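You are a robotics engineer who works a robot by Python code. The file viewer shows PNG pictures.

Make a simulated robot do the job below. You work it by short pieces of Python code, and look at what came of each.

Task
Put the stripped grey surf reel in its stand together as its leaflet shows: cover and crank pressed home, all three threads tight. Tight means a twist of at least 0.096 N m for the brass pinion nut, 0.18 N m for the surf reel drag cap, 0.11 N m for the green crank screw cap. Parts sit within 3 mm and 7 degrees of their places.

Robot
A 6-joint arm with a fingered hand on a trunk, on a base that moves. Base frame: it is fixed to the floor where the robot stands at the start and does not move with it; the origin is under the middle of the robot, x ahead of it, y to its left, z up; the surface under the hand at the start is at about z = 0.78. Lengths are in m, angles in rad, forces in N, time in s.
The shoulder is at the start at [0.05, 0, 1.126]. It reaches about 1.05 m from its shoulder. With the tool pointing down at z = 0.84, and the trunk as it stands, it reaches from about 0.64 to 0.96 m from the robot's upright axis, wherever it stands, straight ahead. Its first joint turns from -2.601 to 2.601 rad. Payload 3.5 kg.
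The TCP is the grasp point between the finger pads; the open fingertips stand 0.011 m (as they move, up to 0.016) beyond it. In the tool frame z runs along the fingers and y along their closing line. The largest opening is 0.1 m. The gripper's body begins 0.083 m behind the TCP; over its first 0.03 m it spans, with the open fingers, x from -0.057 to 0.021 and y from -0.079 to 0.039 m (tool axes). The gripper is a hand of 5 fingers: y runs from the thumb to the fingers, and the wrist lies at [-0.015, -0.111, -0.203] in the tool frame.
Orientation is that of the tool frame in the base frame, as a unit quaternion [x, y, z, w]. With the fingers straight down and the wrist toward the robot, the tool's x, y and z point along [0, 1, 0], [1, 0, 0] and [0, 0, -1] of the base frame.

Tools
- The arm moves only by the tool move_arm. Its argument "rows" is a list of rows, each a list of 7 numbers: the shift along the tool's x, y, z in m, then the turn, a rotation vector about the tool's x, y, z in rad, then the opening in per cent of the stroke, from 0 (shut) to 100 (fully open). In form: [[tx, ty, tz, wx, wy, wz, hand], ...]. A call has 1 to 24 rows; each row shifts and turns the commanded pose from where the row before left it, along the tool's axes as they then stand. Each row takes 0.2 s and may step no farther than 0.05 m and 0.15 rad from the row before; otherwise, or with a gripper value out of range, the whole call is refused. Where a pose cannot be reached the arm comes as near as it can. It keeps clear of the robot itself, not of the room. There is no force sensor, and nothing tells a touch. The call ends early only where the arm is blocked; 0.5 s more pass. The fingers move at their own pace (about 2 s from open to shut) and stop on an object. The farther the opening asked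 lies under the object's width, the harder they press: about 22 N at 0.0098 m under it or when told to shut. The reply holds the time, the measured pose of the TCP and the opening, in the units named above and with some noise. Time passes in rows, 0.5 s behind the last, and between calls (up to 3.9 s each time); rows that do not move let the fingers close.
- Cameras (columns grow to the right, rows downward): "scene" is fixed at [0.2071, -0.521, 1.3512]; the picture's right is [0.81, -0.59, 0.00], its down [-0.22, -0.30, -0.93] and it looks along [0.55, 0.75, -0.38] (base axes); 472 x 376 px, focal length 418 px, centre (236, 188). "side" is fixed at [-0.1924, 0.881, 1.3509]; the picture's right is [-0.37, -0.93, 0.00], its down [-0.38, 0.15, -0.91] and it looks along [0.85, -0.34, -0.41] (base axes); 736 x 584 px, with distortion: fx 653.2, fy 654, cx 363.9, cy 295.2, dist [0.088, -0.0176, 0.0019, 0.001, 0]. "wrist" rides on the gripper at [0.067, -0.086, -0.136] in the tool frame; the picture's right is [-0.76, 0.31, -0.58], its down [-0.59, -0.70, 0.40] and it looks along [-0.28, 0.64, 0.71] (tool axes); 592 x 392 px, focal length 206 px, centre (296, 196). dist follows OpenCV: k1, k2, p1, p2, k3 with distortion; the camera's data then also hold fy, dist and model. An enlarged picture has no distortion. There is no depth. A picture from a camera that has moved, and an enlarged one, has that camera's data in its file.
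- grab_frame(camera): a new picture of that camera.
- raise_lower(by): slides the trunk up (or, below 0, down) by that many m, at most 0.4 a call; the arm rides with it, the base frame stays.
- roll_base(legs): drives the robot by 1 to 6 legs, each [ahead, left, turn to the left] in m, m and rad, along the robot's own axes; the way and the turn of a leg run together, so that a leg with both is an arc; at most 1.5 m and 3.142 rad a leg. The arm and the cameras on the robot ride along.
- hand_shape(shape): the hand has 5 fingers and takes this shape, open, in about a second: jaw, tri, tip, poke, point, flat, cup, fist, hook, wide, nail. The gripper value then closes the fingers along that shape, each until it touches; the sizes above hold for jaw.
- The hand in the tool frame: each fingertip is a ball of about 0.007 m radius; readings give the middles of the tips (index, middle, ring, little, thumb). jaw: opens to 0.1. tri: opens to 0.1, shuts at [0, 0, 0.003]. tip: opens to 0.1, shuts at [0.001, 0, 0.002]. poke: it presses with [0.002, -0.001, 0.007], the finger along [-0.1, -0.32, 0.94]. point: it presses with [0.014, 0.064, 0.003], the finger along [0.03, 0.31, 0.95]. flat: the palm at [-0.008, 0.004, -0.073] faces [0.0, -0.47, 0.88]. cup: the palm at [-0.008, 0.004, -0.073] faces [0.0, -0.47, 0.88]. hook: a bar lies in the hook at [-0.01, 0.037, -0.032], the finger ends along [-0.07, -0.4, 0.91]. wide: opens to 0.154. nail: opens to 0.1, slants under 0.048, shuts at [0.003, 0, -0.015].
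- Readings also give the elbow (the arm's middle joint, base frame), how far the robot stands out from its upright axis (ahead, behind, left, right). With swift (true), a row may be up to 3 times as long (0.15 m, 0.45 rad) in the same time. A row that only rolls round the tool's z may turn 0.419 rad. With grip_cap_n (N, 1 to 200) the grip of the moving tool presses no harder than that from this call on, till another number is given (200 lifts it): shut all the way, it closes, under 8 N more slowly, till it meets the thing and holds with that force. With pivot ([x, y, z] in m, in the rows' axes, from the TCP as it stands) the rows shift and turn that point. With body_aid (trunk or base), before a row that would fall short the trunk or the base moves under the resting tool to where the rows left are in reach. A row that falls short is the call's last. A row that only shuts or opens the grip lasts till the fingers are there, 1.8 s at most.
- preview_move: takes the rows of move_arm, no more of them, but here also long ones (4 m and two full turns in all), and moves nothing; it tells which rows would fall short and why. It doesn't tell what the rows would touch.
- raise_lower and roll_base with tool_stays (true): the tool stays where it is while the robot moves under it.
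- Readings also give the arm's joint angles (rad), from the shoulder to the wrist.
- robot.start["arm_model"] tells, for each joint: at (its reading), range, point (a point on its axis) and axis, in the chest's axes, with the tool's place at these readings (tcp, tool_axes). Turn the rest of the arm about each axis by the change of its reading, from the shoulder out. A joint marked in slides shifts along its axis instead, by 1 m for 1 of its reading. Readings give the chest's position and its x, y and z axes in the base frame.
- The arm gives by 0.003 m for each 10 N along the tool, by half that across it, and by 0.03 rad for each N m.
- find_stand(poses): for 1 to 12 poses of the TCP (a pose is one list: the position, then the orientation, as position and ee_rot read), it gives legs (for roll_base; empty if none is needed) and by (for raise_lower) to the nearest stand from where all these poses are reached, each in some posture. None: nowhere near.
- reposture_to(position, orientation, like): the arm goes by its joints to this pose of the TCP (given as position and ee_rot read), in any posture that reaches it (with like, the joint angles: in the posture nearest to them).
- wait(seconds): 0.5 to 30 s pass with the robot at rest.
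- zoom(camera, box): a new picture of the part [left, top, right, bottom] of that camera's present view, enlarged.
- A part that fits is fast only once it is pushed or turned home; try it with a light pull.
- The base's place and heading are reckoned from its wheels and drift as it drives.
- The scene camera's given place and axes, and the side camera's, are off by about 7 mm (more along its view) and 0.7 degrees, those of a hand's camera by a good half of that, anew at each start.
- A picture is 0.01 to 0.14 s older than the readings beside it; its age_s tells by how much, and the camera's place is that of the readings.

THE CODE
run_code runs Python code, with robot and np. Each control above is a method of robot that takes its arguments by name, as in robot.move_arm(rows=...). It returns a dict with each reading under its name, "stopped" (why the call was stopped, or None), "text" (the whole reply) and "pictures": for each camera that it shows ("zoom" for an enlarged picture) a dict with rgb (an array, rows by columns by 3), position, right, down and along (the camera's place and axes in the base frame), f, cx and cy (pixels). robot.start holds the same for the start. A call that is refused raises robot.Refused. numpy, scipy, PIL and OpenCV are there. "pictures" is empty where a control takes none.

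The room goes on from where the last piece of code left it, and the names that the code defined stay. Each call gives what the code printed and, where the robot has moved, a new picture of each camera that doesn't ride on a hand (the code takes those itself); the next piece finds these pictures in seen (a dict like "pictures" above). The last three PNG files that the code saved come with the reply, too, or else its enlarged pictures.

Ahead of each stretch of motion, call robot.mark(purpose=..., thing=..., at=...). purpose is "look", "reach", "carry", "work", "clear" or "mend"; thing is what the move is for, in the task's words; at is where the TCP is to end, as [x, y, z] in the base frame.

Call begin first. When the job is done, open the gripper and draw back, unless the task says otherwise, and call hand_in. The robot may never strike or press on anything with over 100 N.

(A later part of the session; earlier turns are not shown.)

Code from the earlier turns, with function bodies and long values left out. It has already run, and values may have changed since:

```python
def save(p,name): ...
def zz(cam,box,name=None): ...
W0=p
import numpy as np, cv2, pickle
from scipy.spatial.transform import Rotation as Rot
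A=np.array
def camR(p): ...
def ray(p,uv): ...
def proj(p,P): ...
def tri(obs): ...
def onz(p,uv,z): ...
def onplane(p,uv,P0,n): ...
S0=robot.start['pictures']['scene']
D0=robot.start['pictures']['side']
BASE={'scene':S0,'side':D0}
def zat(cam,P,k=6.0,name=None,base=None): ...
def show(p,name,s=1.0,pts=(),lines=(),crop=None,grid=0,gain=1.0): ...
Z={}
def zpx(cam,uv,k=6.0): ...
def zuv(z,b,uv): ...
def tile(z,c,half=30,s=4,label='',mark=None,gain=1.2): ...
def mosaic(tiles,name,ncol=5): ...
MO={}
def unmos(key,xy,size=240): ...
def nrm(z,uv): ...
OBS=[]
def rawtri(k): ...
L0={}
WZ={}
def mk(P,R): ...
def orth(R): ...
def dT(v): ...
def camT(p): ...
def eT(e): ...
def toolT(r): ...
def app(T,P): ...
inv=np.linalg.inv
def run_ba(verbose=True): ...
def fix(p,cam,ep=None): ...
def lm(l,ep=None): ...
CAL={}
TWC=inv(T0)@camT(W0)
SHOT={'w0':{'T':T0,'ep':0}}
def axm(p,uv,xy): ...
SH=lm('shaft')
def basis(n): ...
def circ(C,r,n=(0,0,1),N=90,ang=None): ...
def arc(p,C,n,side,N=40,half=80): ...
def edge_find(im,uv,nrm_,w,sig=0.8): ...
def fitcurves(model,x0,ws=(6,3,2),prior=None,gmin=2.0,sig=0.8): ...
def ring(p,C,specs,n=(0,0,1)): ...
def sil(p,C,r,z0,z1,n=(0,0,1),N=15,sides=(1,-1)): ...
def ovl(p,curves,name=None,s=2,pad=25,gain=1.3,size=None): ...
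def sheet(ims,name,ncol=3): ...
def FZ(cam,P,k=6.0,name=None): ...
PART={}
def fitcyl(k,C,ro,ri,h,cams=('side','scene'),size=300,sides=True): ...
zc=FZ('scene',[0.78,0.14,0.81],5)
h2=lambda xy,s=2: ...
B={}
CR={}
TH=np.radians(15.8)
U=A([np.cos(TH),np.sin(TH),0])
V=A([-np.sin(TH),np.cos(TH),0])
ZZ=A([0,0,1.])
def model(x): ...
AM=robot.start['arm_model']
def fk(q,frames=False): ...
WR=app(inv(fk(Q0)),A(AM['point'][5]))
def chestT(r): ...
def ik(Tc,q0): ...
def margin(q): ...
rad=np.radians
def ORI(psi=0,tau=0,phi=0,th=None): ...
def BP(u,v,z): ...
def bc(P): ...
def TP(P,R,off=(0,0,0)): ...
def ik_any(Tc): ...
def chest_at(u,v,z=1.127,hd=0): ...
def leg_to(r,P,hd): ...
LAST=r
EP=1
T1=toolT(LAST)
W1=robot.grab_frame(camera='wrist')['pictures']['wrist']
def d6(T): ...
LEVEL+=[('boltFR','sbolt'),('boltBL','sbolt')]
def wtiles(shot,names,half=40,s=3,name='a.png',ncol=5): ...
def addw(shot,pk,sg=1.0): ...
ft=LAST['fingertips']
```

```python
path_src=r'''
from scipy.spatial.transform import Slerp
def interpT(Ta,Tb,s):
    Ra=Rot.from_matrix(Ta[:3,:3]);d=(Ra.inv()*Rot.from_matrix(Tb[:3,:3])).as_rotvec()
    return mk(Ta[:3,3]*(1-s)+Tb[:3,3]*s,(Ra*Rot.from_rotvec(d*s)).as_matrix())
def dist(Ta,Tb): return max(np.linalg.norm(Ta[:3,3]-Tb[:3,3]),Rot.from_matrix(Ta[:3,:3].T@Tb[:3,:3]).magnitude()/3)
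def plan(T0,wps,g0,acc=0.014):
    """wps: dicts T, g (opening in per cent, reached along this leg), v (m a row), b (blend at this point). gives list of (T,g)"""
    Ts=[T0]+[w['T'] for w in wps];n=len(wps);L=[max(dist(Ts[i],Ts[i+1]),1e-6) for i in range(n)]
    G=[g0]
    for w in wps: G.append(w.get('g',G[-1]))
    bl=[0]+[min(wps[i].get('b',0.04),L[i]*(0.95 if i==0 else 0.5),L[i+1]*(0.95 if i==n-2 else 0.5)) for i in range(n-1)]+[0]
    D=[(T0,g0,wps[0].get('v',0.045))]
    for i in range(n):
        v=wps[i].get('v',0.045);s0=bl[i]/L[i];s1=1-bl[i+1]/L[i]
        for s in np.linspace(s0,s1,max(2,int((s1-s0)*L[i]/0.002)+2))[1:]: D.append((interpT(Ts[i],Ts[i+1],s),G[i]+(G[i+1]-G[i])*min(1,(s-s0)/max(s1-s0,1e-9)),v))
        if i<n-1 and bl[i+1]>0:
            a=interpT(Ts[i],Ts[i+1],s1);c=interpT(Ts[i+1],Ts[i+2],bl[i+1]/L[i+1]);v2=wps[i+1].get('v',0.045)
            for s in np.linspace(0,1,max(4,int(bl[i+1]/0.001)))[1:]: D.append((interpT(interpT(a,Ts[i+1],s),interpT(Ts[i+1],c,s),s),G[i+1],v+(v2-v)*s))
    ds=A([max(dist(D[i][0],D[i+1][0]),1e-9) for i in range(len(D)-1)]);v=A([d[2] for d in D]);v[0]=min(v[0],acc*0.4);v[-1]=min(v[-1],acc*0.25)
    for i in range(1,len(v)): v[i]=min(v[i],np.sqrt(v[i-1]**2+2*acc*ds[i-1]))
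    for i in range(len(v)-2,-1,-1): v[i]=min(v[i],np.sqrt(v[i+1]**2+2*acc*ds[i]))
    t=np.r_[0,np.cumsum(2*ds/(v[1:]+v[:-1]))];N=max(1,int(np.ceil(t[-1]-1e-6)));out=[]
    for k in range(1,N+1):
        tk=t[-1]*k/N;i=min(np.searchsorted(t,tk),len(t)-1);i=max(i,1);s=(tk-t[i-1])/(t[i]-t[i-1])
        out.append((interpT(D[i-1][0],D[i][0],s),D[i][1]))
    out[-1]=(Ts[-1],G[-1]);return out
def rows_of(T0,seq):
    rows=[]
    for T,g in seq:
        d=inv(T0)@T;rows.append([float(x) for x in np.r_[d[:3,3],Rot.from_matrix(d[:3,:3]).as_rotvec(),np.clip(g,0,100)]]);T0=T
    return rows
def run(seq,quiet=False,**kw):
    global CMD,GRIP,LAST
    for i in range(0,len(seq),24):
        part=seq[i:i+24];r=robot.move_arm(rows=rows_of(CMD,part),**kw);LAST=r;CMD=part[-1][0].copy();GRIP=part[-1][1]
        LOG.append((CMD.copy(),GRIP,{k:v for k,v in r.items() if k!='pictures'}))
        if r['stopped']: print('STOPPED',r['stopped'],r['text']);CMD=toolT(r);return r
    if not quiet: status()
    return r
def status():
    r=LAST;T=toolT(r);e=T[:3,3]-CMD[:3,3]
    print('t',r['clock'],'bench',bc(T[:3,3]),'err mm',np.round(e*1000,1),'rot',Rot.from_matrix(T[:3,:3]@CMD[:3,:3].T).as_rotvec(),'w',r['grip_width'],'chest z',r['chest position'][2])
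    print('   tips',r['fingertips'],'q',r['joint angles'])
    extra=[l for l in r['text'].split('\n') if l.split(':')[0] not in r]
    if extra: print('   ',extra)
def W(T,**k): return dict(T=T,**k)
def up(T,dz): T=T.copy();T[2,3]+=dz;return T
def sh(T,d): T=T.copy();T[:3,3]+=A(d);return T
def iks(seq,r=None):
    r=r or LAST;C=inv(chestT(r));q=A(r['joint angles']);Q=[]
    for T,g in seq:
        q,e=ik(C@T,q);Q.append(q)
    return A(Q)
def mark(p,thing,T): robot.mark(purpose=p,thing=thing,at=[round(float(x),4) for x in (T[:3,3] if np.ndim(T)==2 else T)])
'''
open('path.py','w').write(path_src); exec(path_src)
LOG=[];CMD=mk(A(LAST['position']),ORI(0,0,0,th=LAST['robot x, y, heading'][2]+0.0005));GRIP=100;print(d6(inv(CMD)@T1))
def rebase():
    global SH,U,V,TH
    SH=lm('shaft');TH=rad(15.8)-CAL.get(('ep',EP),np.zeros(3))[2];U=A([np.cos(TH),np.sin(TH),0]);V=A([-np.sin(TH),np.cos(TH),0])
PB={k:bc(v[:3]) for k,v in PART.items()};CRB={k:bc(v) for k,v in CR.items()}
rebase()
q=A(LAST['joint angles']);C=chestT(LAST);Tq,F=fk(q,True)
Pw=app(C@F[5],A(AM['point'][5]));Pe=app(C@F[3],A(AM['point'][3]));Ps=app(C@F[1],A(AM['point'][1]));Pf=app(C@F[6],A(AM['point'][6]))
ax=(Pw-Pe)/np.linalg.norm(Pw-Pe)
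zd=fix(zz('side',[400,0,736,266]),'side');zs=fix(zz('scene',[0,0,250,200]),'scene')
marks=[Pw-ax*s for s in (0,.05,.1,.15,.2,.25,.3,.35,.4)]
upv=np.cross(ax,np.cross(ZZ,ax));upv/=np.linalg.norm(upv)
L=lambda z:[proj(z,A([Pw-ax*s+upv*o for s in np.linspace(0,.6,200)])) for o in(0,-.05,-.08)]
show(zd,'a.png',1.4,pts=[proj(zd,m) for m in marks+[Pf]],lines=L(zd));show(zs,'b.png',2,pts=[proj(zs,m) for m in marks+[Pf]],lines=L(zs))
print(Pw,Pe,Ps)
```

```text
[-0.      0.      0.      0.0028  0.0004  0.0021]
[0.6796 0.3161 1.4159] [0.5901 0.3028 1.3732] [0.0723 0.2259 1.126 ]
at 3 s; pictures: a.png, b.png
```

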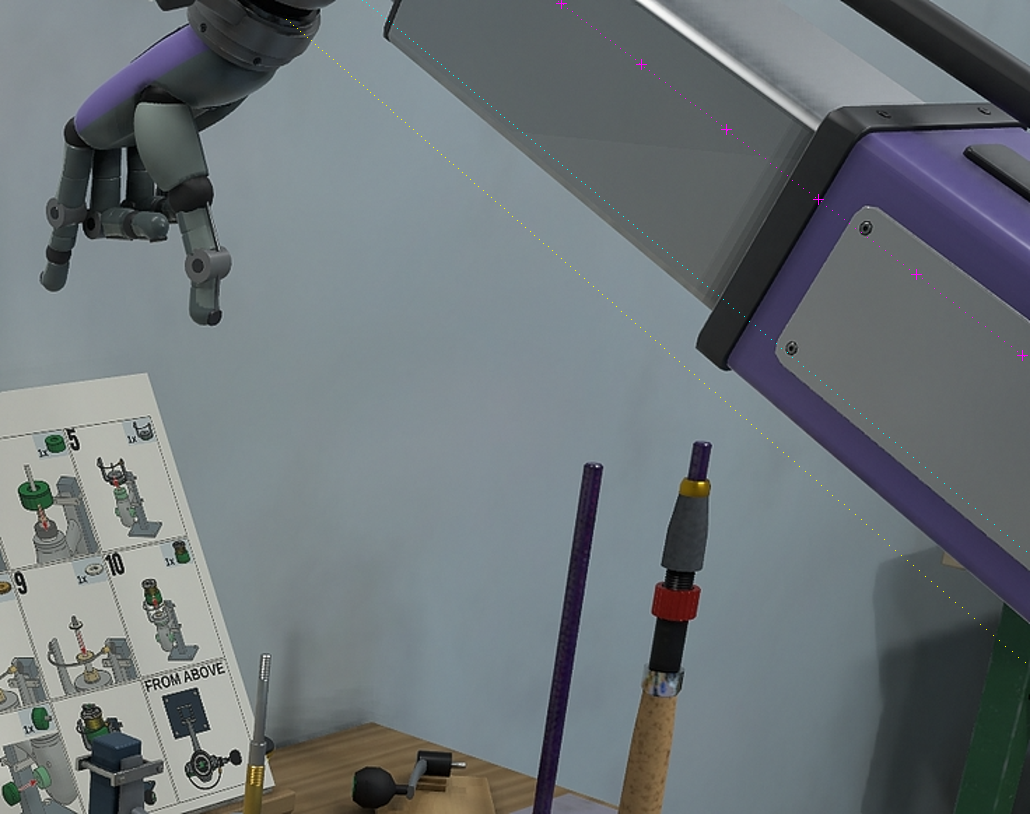

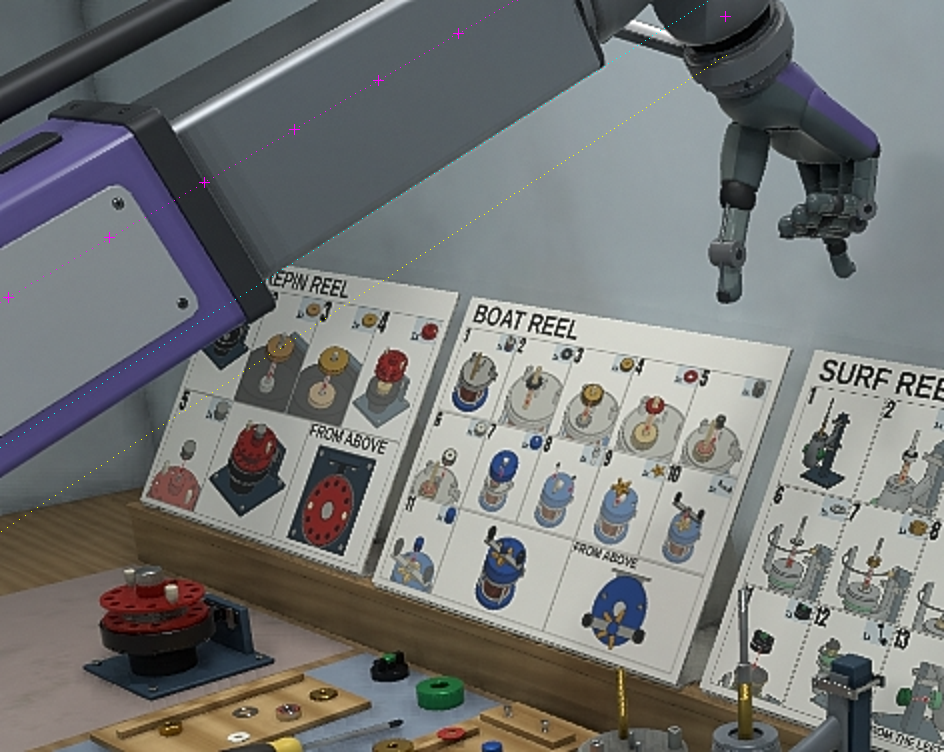

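```python
d0=fix(D0,'side');s0=fix(S0,'scene')
print('driver',bc(onz(d0,(273,484),.80)),bc(onz(d0,(244,450),.80)),bc(onz(d0,(214,420),.79)))
print('seat',bc(tri([(s0,(210,251)),(d0,(582,297))])[0]),'boat',bc(onz(d0,(369,335),.85)),'pinreel',bc(tri([(s0,(39,155)),(d0,(0,455))])[0]))
print('shelf top',bc(onplane(s0,(311,228),BP(.168,0,0),U)),'leaf bottom',bc(onplane(s0,(303,221),BP(0,-.21,0),V)),'tray rail',bc(onz(d0,(165,531),.797)),bc(onz(d0,(116,452),.797)))
col_src=r'''
def sd_box(P,lo,hi):
    c=(A(lo)+A(hi))/2;h=(A(hi)-A(lo))/2;q=np.abs(P-c)-h
    return np.linalg.norm(np.maximum(q,0),axis=-1)+np.minimum(q.max(-1),0)
def sd_cap(P,a,b,r):
    a=A(a,float);b=A(b,float);t=np.clip((P-a)@(b-a)/max((b-a)@(b-a),1e-12),0,1);return np.linalg.norm(P-a-t[...,None]*(b-a),axis=-1)-r
def sd_cyl(P,u,v,r,z0,z1):
    q=np.stack([np.hypot(P[...,0]-u,P[...,1]-v)-r,np.abs(P[...,2]-(z0+z1)/2)-(z1-z0)/2],-1)
    return np.linalg.norm(np.maximum(q,0),axis=-1)+np.minimum(q.max(-1),0)
def sd_leaf(P):
    a=A([.195,.85]);b=A([.317,1.117]);Q=P[...,[0,2]];t=np.clip((Q-a)@(b-a)/((b-a)@(b-a)),0,1)
    return np.hypot(np.linalg.norm(Q-a-t[...,None]*(b-a),axis=-1),np.maximum(-0.21-P[...,1],0))-0.003
ENV={'table':lambda P:sd_box(P,[-.2,-.55,.74],[.365,1.6,.784]),'wall':lambda P:0.385-P[...,0],'shelf':lambda P:sd_box(P,[.162,-.23,.7],[.4,1.6,.85]),'leaf':sd_leaf,
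'purple':lambda P:sd_cyl(P,.039,-.334,.007,.78,1.088),'sample':lambda P:sd_cyl(P,.038,-.453,.017,.78,1.088),
'shaft':lambda P:np.minimum(sd_cyl(P,0,0,.003,.9,1.0315),sd_cyl(P,0,0,.0048,.9,.982)),'body':lambda P:np.minimum(sd_cap(P,[0,0,.872],[0,0,.905],.026),sd_cyl(P,0,0,.0215,.9,.931)),
'hubs':lambda P:sd_cap(P,[-.004,-.022,.886],[-.004,.022,.886],.012),
'post':lambda P:np.minimum(np.minimum(sd_box(P,[.088,-.012,.78],[.123,.012,.952]),sd_box(P,[.085,-.021,.932],[.13,.021,.941])),np.minimum(sd_box(P,[.085,-.021,.863],[.13,.021,.873]),sd_cap(P,[.02,0,.885],[.088,0,.907],.011))),
'cork':lambda P:sd_cyl(P,-.1165,-.03,.015,.78,.886),'cone':lambda P:sd_cyl(P,-.1165,.0245,.014,.78,.841),'seat':lambda P:sd_cyl(P,-.1165,-.14,.014,.78,.885),
'boat':lambda P:np.minimum(sd_cyl(P,.06,.185,.047,.78,.865),sd_cyl(P,.078,.203,.004,.78,.904)),'boatcrank':lambda P:sd_box(P,[.0,.07,.78],[.12,.11,.815]),
'scrap':lambda P:sd_box(P,[-.16,.15,.78],[-.02,.26,.812]),'driver':lambda P:sd_cap(P,[-.115,.478,.8],[-.04,.478,.8],.017),
'pinreel':lambda P:sd_cyl(P,.0,.80,.085,.78,.89),'tray':lambda P:sd_box(P,[-.105,.53,.78],[.075,.655,.7918]),'tray2':lambda P:sd_box(P,[-.09,.31,.78],[.14,.42,.805]),
'blue':lambda P:sd_cyl(P,-.093,-.303,.047,.78,.815),'rotor':lambda P:np.minimum(sd_cyl(P,.0625,-.197,.03,.78,.807),sd_box(P,[.05,-.245,.78],[.112,-.15,.853]))}
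def chain(pts,rs,step=0.005):
    S=[]
    for (a,b),(ra,rb) in zip(zip(pts[:-1],pts[1:]),zip(rs[:-1],rs[1:])):
        a=A(a,float);b=A(b,float);n=max(2,int(np.linalg.norm(b-a)/step)+1)
        for s in np.linspace(0,1,n): S.append([*(a+(b-a)*s),ra+(rb-ra)*s])
    return S
def two(a,t,l1,l2,out):
    a=A(a,float);t=A(t,float);d=t-a;D=np.linalg.norm(d);e=d/D;D=min(D,l1+l2-1e-5);x=(l1*l1-l2*l2+D*D)/(2*D);o=A(out,float);o=o-e*(o@e);o/=np.linalg.norm(o)
    return a+e*x+o*np.sqrt(max(l1*l1-x*x,0))
MCP=[[.011,.029,-.077],[-.0085,.030,-.076],[-.027,.028,-.078],[-.044,.025,-.079]];FL=[(.0425,.0385),(.046,.041),(.043,.040),(.033,.033)]
def handS(tips):
    S={}
    for i,n in enumerate(['index','middle','ring','little']):
        p=two(MCP[i],tips[i],*FL[i],[0,1,0.3]);S[n]=chain([MCP[i],p,tips[i]],[.009,.009,.0072])
    t=A(tips[4]);b=A([.006,-.028,-.09]);ip=t+A([0,-.003-0.011*np.clip((0.057+t[1])/0.05,0,1),-.02]);m=two(b,ip,.044,.036,[0,-1,0])
    S['thumb']=chain([b,m],[.017,.012])+chain([m,ip,t],[.0095,.0095,.0075])
    S['palm']=sum([chain([[x,.022,-.083],[x*0.8-.003,-.05,-.112]],[.014,.02]) for x in(.008,-.008,-.026,-.044)],[])
    S['wrist']=chain([[-.015,-.062,-.138],WR],[.042,.052],.015)
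    S['cam']=chain([[.073,-.096,-.148],[.073,-.096,-.149]],[.022,.022])+chain([[.073,-.096,-.148],[0,-.075,-.15]],[.008,.008],.01)
    return {k:A(v) for k,v in S.items()}
def clearance(seq,tips=None,extra=None,skip=(),top=5,C=None,env=None,arm=True):
    tips=tips if tips is not None else LAST['fingertips'];S=handS(tips)
    if extra is not None: S['held']=A(extra)
    C=chestT(LAST) if C is None else C;sho=app(C,A(AM['point'][1]));best={};env=env or ENV
    for i,(T,g) in enumerate(seq):
        Sw={k:(bc(app(T,v[:,:3])),v[:,3]) for k,v in S.items()}
        if arm:
            w=app(T,WR);e=(w-sho)/np.linalg.norm(w-sho);F=A(chain([w,w-e*.09,w-e*.1,sho+e*.38,sho+e*.37,sho],[.05,.05,.06,.06,.085,.085],.02));Sw['arm']=(bc(F[:,:3]),F[:,3])
        for k,(P,r) in Sw.items():
            for n,f in env.items():
                if n in skip or (k,n) in skip: continue
                d=(f(P)-r).min()
                if d<best.get((k,n),(9,))[0]: best[k,n]=(d,i)
    b=sorted(best.items(),key=lambda t:t[1][0])[:top]
    return [(k[0],k[1],round(float(v[0])*1000,1),v[1]) for k,v in b]
def check(seq,**k):
    Q=iks(seq);print(len(seq),'rows; margin',round(min(margin(q) for q in Q),2),'dq max',np.abs(np.diff(Q,axis=0)).max(0).round(2) if len(Q)>1 else '','end q',Q[-1].round(2));print('  clear',clearance(seq,**k))
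'''
open('col.py','w').write(col_src); exec(col_src)
def tips_tip(w,curl=None):
    t=[list(x) for x in (curl or CURL)];t[0]=[.001,w/2+.0065,.0015];t[4]=[0,-w/2-.0075,.0033];return t
CURL=LAST['fingertips']
Pb=lm('bearing');print('bearing',bc(Pb))
Rg=ORI(10,24,0);Tg=TP([Pb[0],Pb[1],Pb[2]-.008+.0072],Rg,(0.0005,0,0.0025))
seq=plan(CMD,[W(sh(up(Tg,.13),-V*.04),g=36,b=.1),W(up(Tg,.022),v=.03)],GRIP);check(seq,tips=tips_tip(.036));check([(Tg,0)],tips=tips_tip(.036))
Tp=TP(BP(0,0,.9385),ORI(0,24),(0.0005,0,0.0025));check([(up(Tp,d),0) for d in(.11,.05,0)],tips=tips_tip(.021),top=8)
```

```text
driver [-0.1247  0.4847  0.8   ] [-0.0427  0.4818  0.8   ] [0.0582 0.4778 0.79  ]
seat [-0.117  -0.1407  0.8842] boat [0.0442 0.2024 0.85  ] pinreel [-0.0041  0.7457  0.8849]
shelf top [ 0.168  -0.2298  0.8487] leaf bottom [ 0.1597 -0.21    0.8653] tray rail [-0.1153  0.6193  0.797 ] [0.0605 0.6161 0.797 ]
bearing [0.0033 0.5545 0.7985]
19 rows; margin 0.4 dq max [0.05 0.05 0.   0.01 0.01 0.06 0.04] end q [-0.56  1.38  0.    0.17  0.12 -0.63  0.46]
  clear [('thumb', 'tray', 19.5, 18), ('index', 'tray', 21.8, 18), ('thumb', 'table', 27.3, 18), ('index', 'table', 29.6, 18), ('ring', 'driver', 43.8, 18)]
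1 rows; margin 0.68 dq max  end q [-0.56  1.35  0.    0.18  0.13 -0.6   0.45]
  clear [('thumb', 'tray', -2.5, 0), ('index', 'tray', -0.2, 0), ('thumb', 'table', 5.3, 0), ('index', 'table', 7.6, 0), ('middle', 'tray', 22.7, 0)]
3 rows; margin 0.39 dq max [0.   0.11 0.   0.01 0.02 0.09 0.06] end q [ 0.36  1.56  0.    0.08  0.62 -1.1  -0.37]
  clear [('thumb', 'body', -0.9, 2), ('index', 'body', 1.4, 2), ('index', 'shaft', 5.0, 2), ('thumb', 'shaft', 5.7, 2), ('middle', 'shaft', 10.3, 2), ('palm', 'shaft', 13.7, 2), ('middle', 'body', 26.3, 2), ('ring', 'shaft', 27.0, 2)]
at 3 s; pictures: none, as the robot has not moved
```

```python
col_src=col_src.replace('a=A([.195,.85])','a=A([.175,.855])');exec(col_src)
ENV['boat']=lambda P:np.minimum(sd_cyl(P,.05,.2,.05,.78,.865),sd_cyl(P,.078,.203,.004,.78,.904));ENV['pinreel']=lambda P:sd_cyl(P,.0,.76,.075,.78,.89)
Rg=ORI(10,24,0);Tg=TP([Pb[0],Pb[1],Pb[2]-.008+.0075],Rg,(0.0005,0,0.0025))
seq=plan(CMD,[W(sh(up(Tg,.13),-V*.04),g=34,b=.1),W(up(Tg,.02),v=.03)],GRIP)
mark('reach','bearing',Tg);run(seq,grip_cap_n=10)
def wshot(T=None):
    p=robot.grab_frame(camera='wrist')['pictures']['wrist'];return wfix(p,T)
def wfix(p,T=None):
    T=(toolT(LAST) if T is None else T)@TWC@dT(CAL['wrist']);q=dict(p);q['position']=T[:3,3];q['right']=T[:3,0];q['down']=T[:3,1];q['along']=T[:3,2];return q
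def FZ(cam,P,k=6.0,name=None):
    if cam=='wrist': return wfix(zat(cam,P,k,name,base=wfix(W1)))
    return fix(zat(cam,P,k,name,base=fix(BASE[cam],cam)),cam)
T=toolT(LAST);tp=app(T,A(LAST['fingertips']))
zd=FZ('side',(T[:3,3]+Pb)/2);zs=FZ('scene',(T[:3,3]+Pb)/2);zw=FZ('wrist',Pb,3)
for z,n,s in((zd,'a.png',1.3),(zs,'b.png',2),(zw,'c.png',2)): show(z,n,s,pts=[proj(z,t) for t in (tp[0],tp[4],Pb)],gain=1.3)
```

```text
t 7.6 bench [0.0024 0.554  0.8213] err mm [-1.4  0.6  1.2] rot [-0.0034 -0.002  -0.0059] w 0.0292 chest z 1.1245
   tips [[0.0001, 0.0248, 0.0037], [-0.0085, -0.0123, -0.0317], [-0.0231, -0.0166, -0.0416], [-0.0344, -0.0159, -0.0499], [0.0009, -0.0246, 0.0019]] q [-0.56, 1.379, 0.0, 0.173, 0.112, -0.632, 0.471]
at 8 s; pictures: scene, side, a.png, b.png, c.png
```

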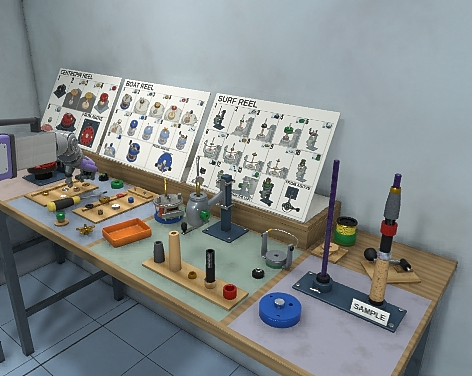

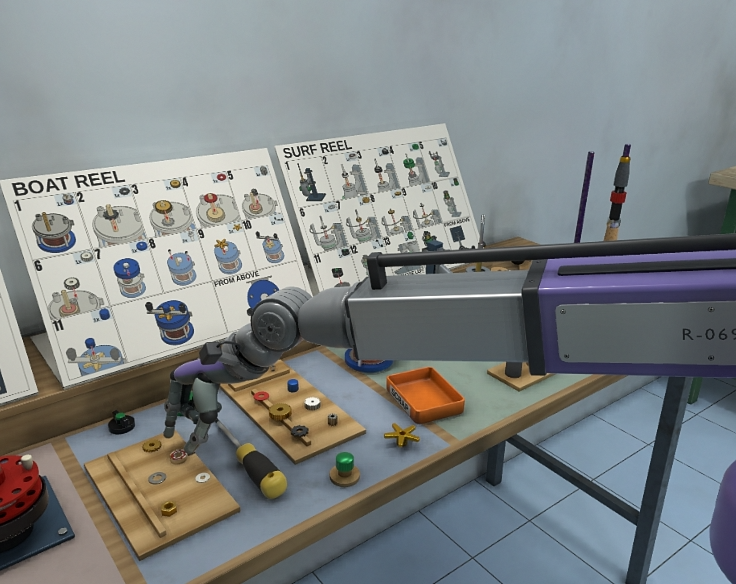

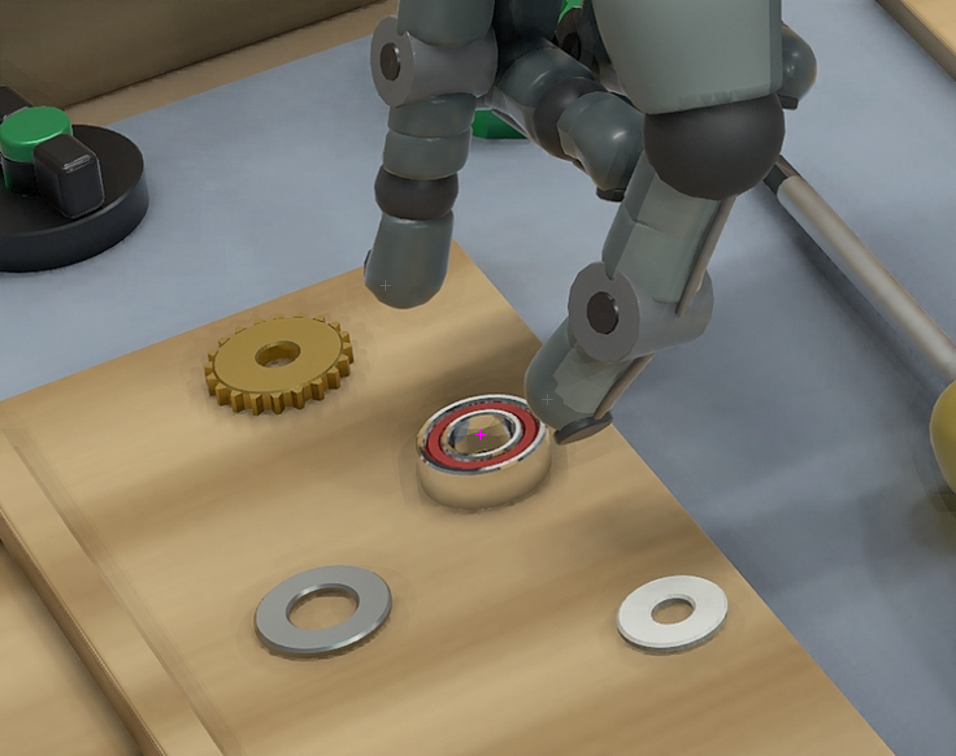

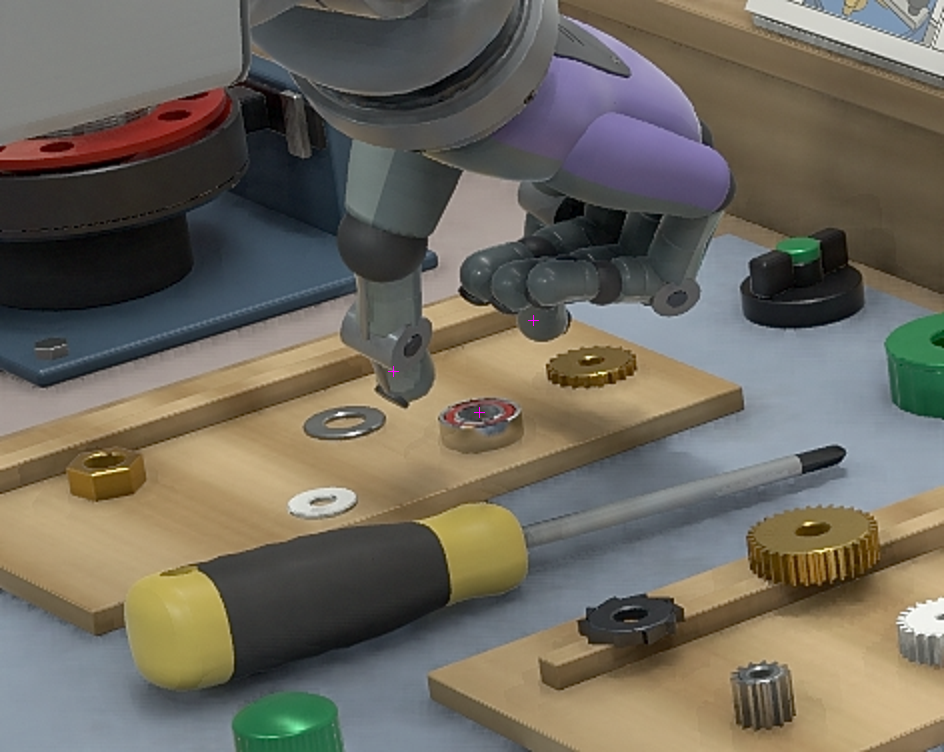

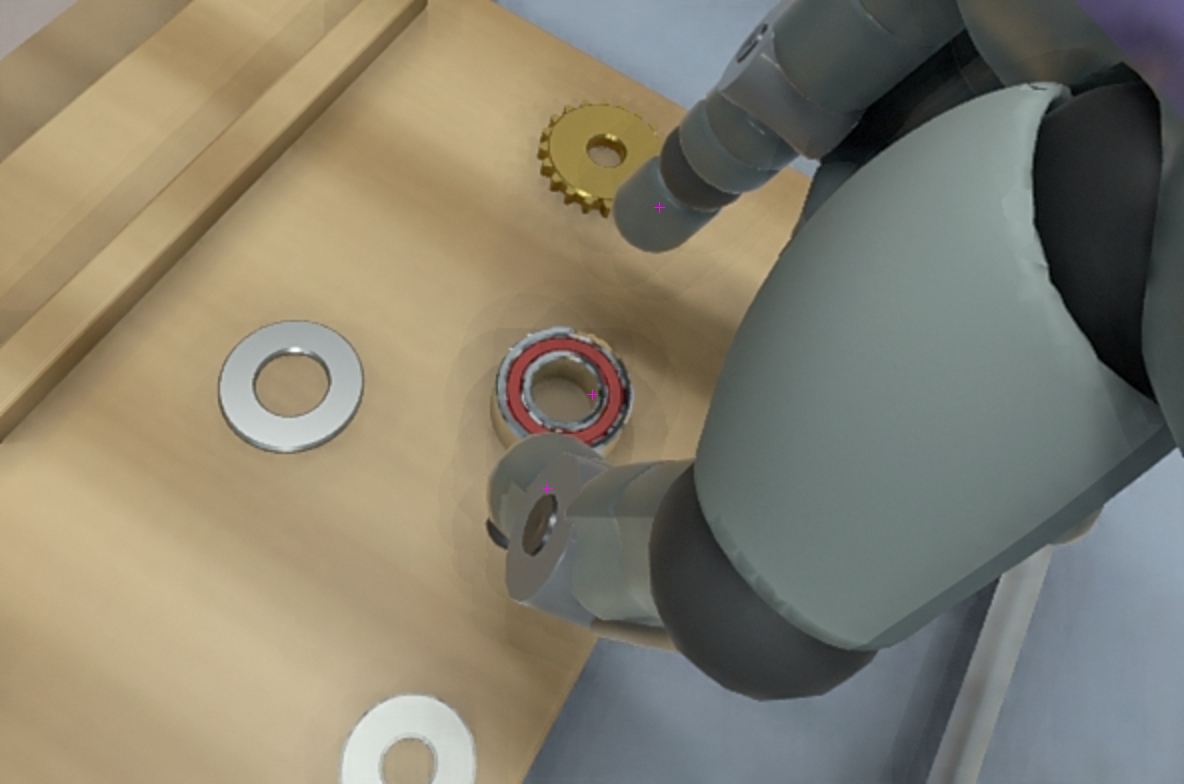

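```python
ball_src=r'''
def ballarc(p,P,r,d,a0=-75,a1=75,N=30):
    v=A(P)-p['position'];v/=np.linalg.norm(v);e1=A(d)-v*(A(d)@v);e1/=np.linalg.norm(e1);e2=np.cross(v,e1)
    t=np.radians(np.linspace(a0,a1,N));return A(P)+r*(np.outer(np.cos(t),e1)+np.outer(np.sin(t),e2))
def fitball(p,P,r,d,a0=-75,a1=75,uv0=None,ws=(8,4,2),rp=.0004):
    """image-plane fit of a ball's outline; gives the pixel of its middle"""
    Rm=camR(p);P=A(P)
    if uv0 is not None:
        o,dd=ray(p,uv0);P=o+dd*np.linalg.norm(P-o)
    model=lambda x:[(p,ballarc(p,P+Rm[:,0]*x[0]+Rm[:,1]*x[1],x[2],d,a0,a1))]
    x,e=fitcurves(model,[0,0,r],ws=ws,prior=[.02,.02,rp]);return proj(p,P+Rm[:,0]*x[0]+Rm[:,1]*x[1]),x[2],model(x)
def fitring2d(p,C,specs,uv0=None,n=(0,0,1),ws=(8,4,2)):
    Rm=camR(p);C=A(C)
    if uv0 is not None:
        o,dd=ray(p,uv0);C=o+dd*np.linalg.norm(C-o)
    model=lambda x:ring(p,C+Rm[:,0]*x[0]+Rm[:,1]*x[1],[(r*(1+x[2]*10),dz,s) for r,dz,s in specs],n)
    x,e=fitcurves(model,[0,0,0],ws=ws,prior=[.02,.02,.002]);return proj(p,C+Rm[:,0]*x[0]+Rm[:,1]*x[1]),1+x[2]*10,model(x)
def auto(p,cur,size=260):
    U_=np.concatenate([proj(p,P) for q,P in cur]);ext=(U_.max(0)-U_.min(0)).max();return ovl(p,cur,s=size/(ext*1.7),size=size)
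'''
open('ball.py','w').write(ball_src);exec(ball_src)
ft=A(LAST['fingertips']);SHOT['w2']={'T':T,'ep':1};ims=[];new=[]
di=T[:3,:3]@A([0,-.1,1]);dth=T[:3,:3]@A([0,.6,.8])
for cam,z,i,uv,d,a in [('side',zd,0,h2((405,269),1.3),di,(-80,60)),('side',zd,4,h2((568,385),1.3),T[:3,:3]@A([0,1,.2]),(-60,40)),('scene',zs,0,h2((542,318)),di,(-60,80)),('scene',zs,4,h2((409,379)),T[:3,:3]@A([0,1,.2]),(-50,60)),('wrist',zw,0,h2((655,210)),di,(-80,80))]:
    c,rr,cur=fitball(z,tp[i],.007 if i==0 else .0078,d,*a,uv0=uv,ws=(4,2));print(cam,i,c,rr);ims.append(auto(z,cur));new.append((cam,'w2',ft[i],nrm(z,c),(1.0 if i==0 else 2.0)/z['f']))
RINGS={'bearing':[(.0105,0,'far'),(.0055,0,'all')],'gear':[(.0033,0,'all')],'washer':[(.0108,0,'far'),(.0055,0,'near')],'white':[(.0088,0,'far'),(.0035,0,'near')]}
zs_old=fix(zat('scene',[0.52,0.85,0.79],6,base=fix(S0,'scene')),'scene')
for k in('gear','washer','white'):
    P=BP(*PB[k])+(lm('bearing')-BP(*PB['bearing']))+A([0,0,.0012]);L0[k]=P;CAL['lm',k]=app(eT(CAL['ep',1]),P)
    for cam,z in(('side',zd),('scene',zs)):
        c,rr,cur=fitring2d(z,P,RINGS[k]);ims.append(auto(z,cur));new.append((cam,None,k,nrm(z,c),0.6/z['f']))
for k,uv in(('bearing',(565,392)),('gear',(606,150)),('washer',(292,382)),('white',(409,764))):
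    c,rr,cur=fitring2d(zw,lm(k),RINGS[k],uv0=h2(uv),ws=(3,2));print(k,c,rr);ims.append(auto(zw,cur));new.append(('wrist','w2',k,nrm(zw,c),0.7/zw['f']))
sheet(ims,'a.png',5)
```

```text
side 0 [311.8773 205.8623] 0.006832836215458258
side 4 [445.7621 296.6832] 0.009023108900426806
scene 0 [270.7368 158.6997] 0.006676889518065897
scene 4 [201.5564 186.5872] 0.007859729221337491
wrist 0 [327.455 104.599] 0.006576993628689246
bearing [282.2088 196.2335] 1.019068404439129
gear [302.6853  75.2541] 1.1352690354785346
washer [145.5768 191.9839] 0.974095775856037
white [203.5347 383.8491] 0.9976096203409678
at 8 s; pictures: a.png
```

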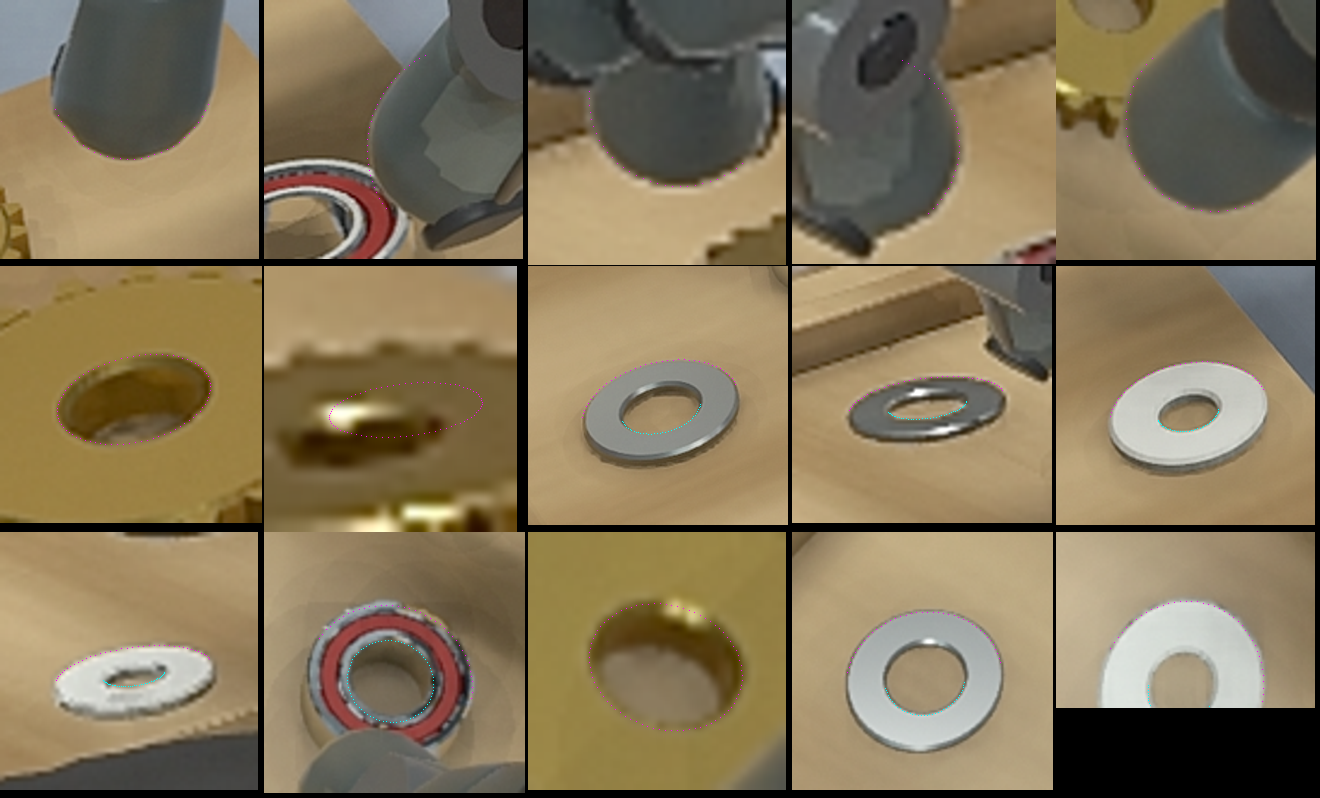

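```python
keep=[o for i,o in enumerate(new) if i not in (1,3,6)]
OBS+=keep;LEVEL+=[('washer','white')]
so=run_ba();rebase()
for k in ['shaft','bearing','gear','washer','white','nut','cover','dragcap','rotor','clutch']: print(k,lm(k),bc(lm(k)))
for s in SHOT: print(s,CAL['sh',s])
Tt=T@dT(CAL['sh','w2']);print('tips now',bc(app(Tt,ft[[0,4]])))
```

```text
rms 0.45495979818780136
scene [-0.0058 -0.0022  0.0101 -0.0105  0.0111 -0.0125] sd [0.0017 0.0016 0.0011 0.0017 0.0021 0.0016]
side [-0.0004  0.0007 -0.0103 -0.0014 -0.0009 -0.0124] sd [0.0032 0.0019 0.0017 0.0017 0.0023 0.0013]
wrist [ 0.0047  0.0022 -0.0042  0.0013 -0.0013  0.0018] sd [0.0004 0.0005 0.0004 0.0024 0.0017 0.0016]
('ep', 1) [-0.0025  0.0022  0.0001] sd [0.0011 0.002  0.0023]
shaft [0.7074 0.305  1.0305] [0.     0.     1.0305]
bearing [0.5581 0.8429 0.7966] [0.0027 0.5582 0.7966]
gear [0.5984 0.8732 0.7934] [0.0498 0.5763 0.7934]
washer [0.5289 0.8728 0.7908] [-0.0172  0.5949  0.7908]
white [0.5078 0.8192 0.7909] [-0.0521  0.5491  0.7909]
nut [0.4639 0.8652 0.7972] [-0.0819  0.6053  0.7972]
cover [0.6892 0.818  0.7983] [0.1221 0.4986 0.7983]
dragcap [0.6746 0.9084 0.8013] [0.1327 0.5895 0.8013]
rotor [0.8212 0.1323 0.8038] [ 0.0625 -0.1971  0.8038]
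clutch [0.7519 0.1172 0.7972] [-0.0083 -0.1929  0.7972]
w0 [-0.      0.      0.0004  0.0006  0.0011 -0.0006]
w1 [ 0.0002 -0.     -0.0005 -0.0005 -0.0009  0.    ]
w2 [-0.0002 -0.     -0.      0.0001  0.      0.0002]
tips now [[ 0.0268  0.5595  0.8179]
 [-0.0219  0.5512  0.8198]]
at 8 s; pictures: none, as the robot has not moved
```

```python
def look(P,kw=3,pts=(),g=1.3,kd=6,ks=6):
    global zd,zs,zw
    zd=FZ('side',P,kd);zs=FZ('scene',P,ks);zw=FZ('wrist',P,kw)
    for z,n,s in((zd,'a.png',1.3),(zs,'b.png',2),(zw,'c.png',1.6)): show(z,n,s,pts=[proj(z,t) for t in pts],gain=g)
d=U*.0003+V*.0029-ZZ*.0219
Tg=sh(CMD,d)
seq=plan(CMD,[W(up(Tg,.008),v=.01,b=.006),W(Tg,v=.005)],GRIP);seq+=[(Tg,GRIP),(Tg,0)];print(len(seq))
run(seq,grip_cap_n=10);look(lm('bearing'),kw=4)
```

```text
5
t 9.8 bench [0.0041 0.5558 0.8005] err mm [ 0.1 -0.1  2.3] rot [-0.0034 -0.002  -0.0059] w 0.016 chest z 1.1245
   tips [[0.0015, 0.0141, 0.003], [-0.0089, -0.0121, -0.0347], [-0.0225, -0.017, -0.0432], [-0.0328, -0.0158, -0.0516], [0.0008, -0.0166, 0.0026]] q [-0.562, 1.349, 0.0, 0.178, 0.117, -0.602, 0.468]
at 10 s; pictures: scene, side, a.png, b.png, c.png
```

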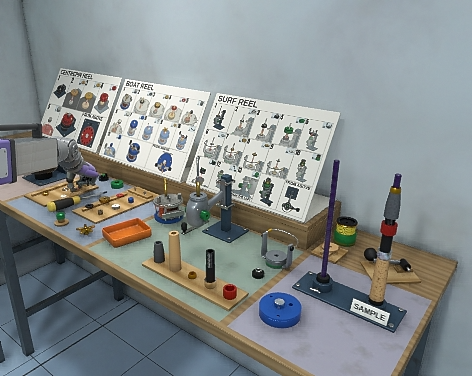

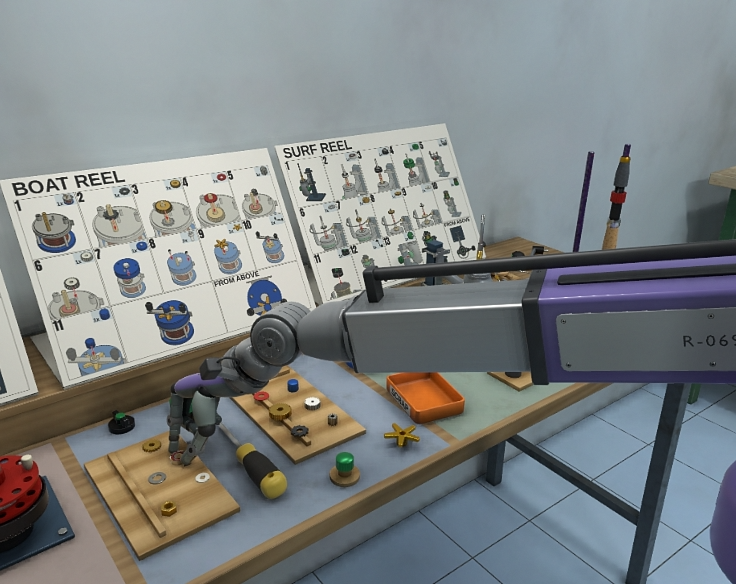

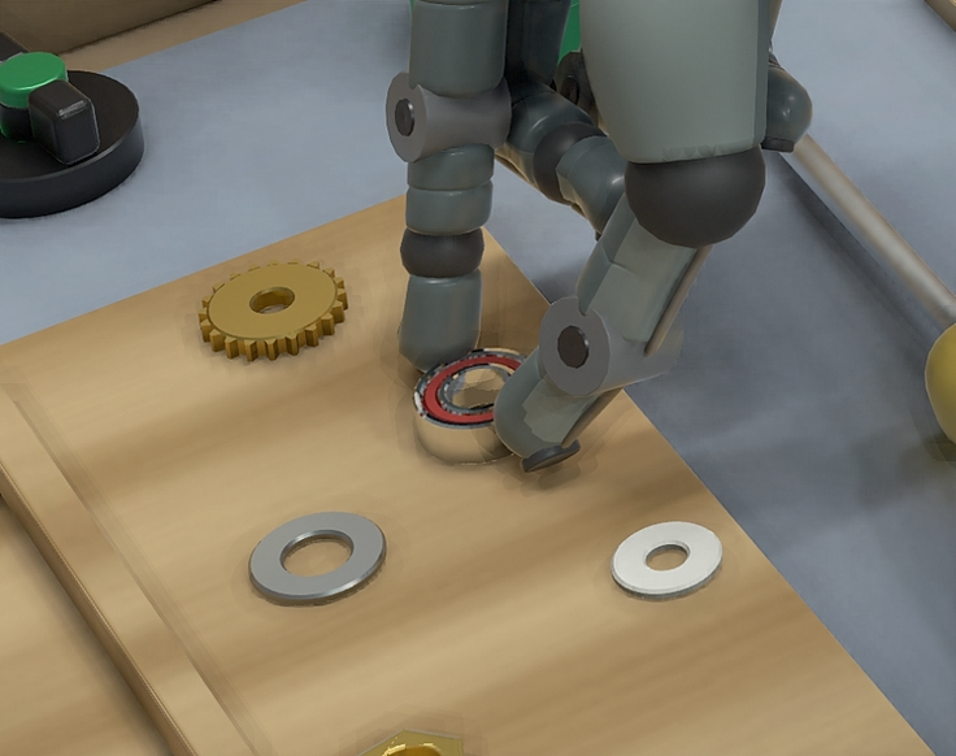

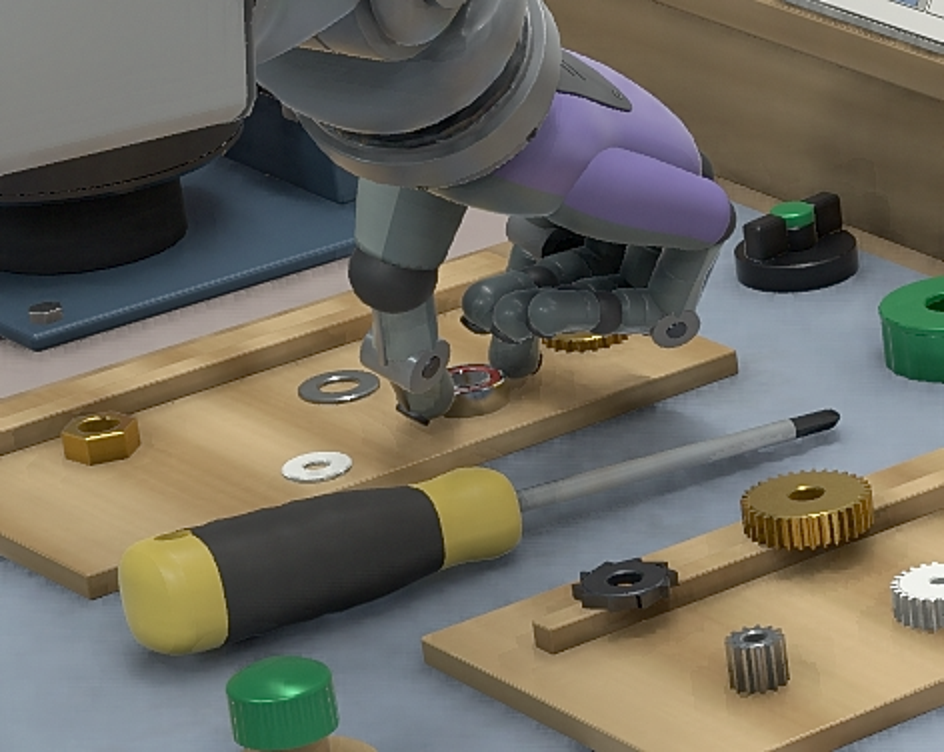

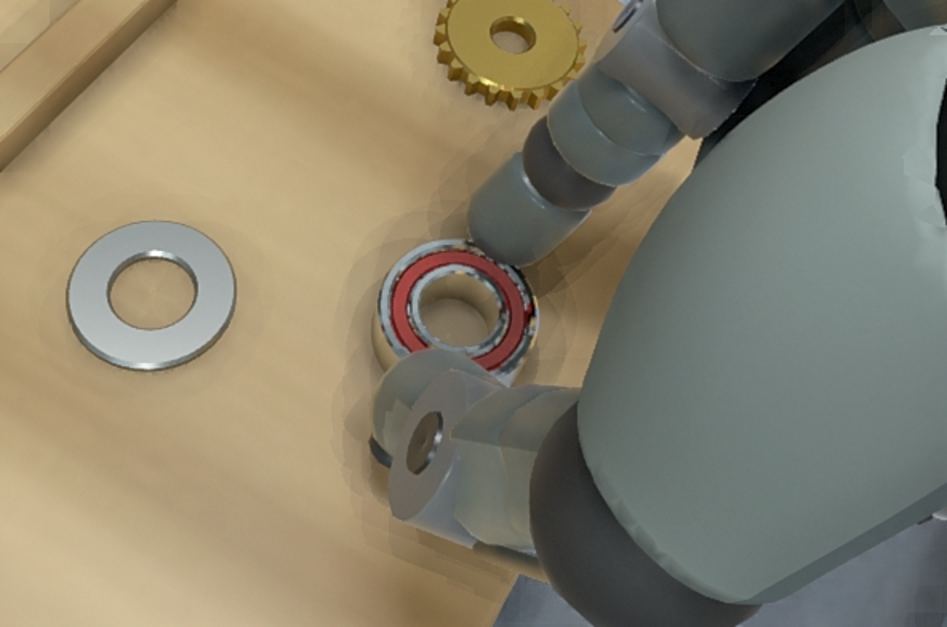

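```python
T=toolT(LAST);ft=A(LAST['fingertips']);tp=app(T,ft);print('reading tips',bc(tp[[0,4]]))
ims=[];ob=[]
for z,uv,d,a in [(zd,h2((439,335),1.3),A([-V[0],-V[1],-.3])*-1*A([1,1,-1]),(-50,50)),(zs,h2((515,352)),U*.5-ZZ,(-60,50)),(zw,h2((515,218),1.6),T[:3,:3]@A([0,-.1,1]),(-80,80))]:
    c,rr,cur=fitball(z,tp[0],.0068,d,*a,uv0=uv,ws=(4,2),rp=.0001);ims.append(auto(z,cur));ob.append((z,c))
P,e=tri(ob);print('index',bc(P),e)
def nvec(a,b,n0=(0,0,1)):
    e1,e2,n=basis(n0);v=n+e1*a*10+e2*b*10;return v/np.linalg.norm(v)
def model(x):
    n=nvec(x[3],x[4])
    return ring(zw,x[:3],[(.0055,0,[(30,330)]),(x[5],0,[(-150,-60),(100,150)])],n)+ring(zd,x[:3],[(x[5],-x[6],[(-80,10)]),(x[5],0,[(-130,-20)]),(.0055,0,[(-150,0)])],n)
x,e=fitcurves(model,[*lm('bearing'),0,0,.0105,.0075],ws=(4,2),prior=[.005]*3+[.01,.01,.001,.001]);print(bc(x[:3]),x[3:],e)
ims+=[auto(z,[c for c in model(x) if c[0] is z]) for z in (zw,zd)]
sheet(ims,'a.png',5)
```

```text
reading tips [[ 0.0176  0.5607  0.7984]
 [-0.0125  0.5548  0.7984]]
index [0.0176 0.5593 0.7984] [0.0006597587787788285, 0.0001851052747652971, 0.000596496380835091]
[0.0023 0.5585 0.7959] [-0.0025 -0.0024  0.0103  0.0063] 0.3622991766440088
at 10 s; pictures: a.png
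```

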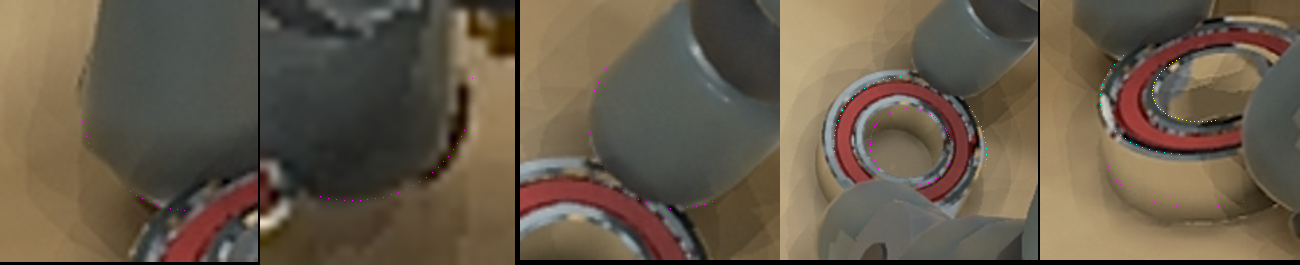

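```python
mark('carry','bearing',BP(0,0,.94))
seq=plan(CMD,[W(up(CMD,.025),v=.012)],GRIP,acc=.008);run(seq)
look(lm('bearing')+ZZ*.02,kw=4)
```

```text
t 11.1 bench [0.0042 0.5557 0.8246] err mm [ 0.2 -0.2  1.4] rot [-0.0034 -0.002  -0.0059] w 0.0002 chest z 1.1245
   tips [[0.0025, 0.0056, 0.0016], [-0.009, -0.0124, -0.0328], [-0.0241, -0.017, -0.0416], [-0.0337, -0.0155, -0.0494], [-0.0002, -0.0091, 0.0033]] q [-0.562, 1.386, 0.0, 0.175, 0.11, -0.637, 0.475]
at 11 s; pictures: scene, side, a.png, b.png, c.png
```

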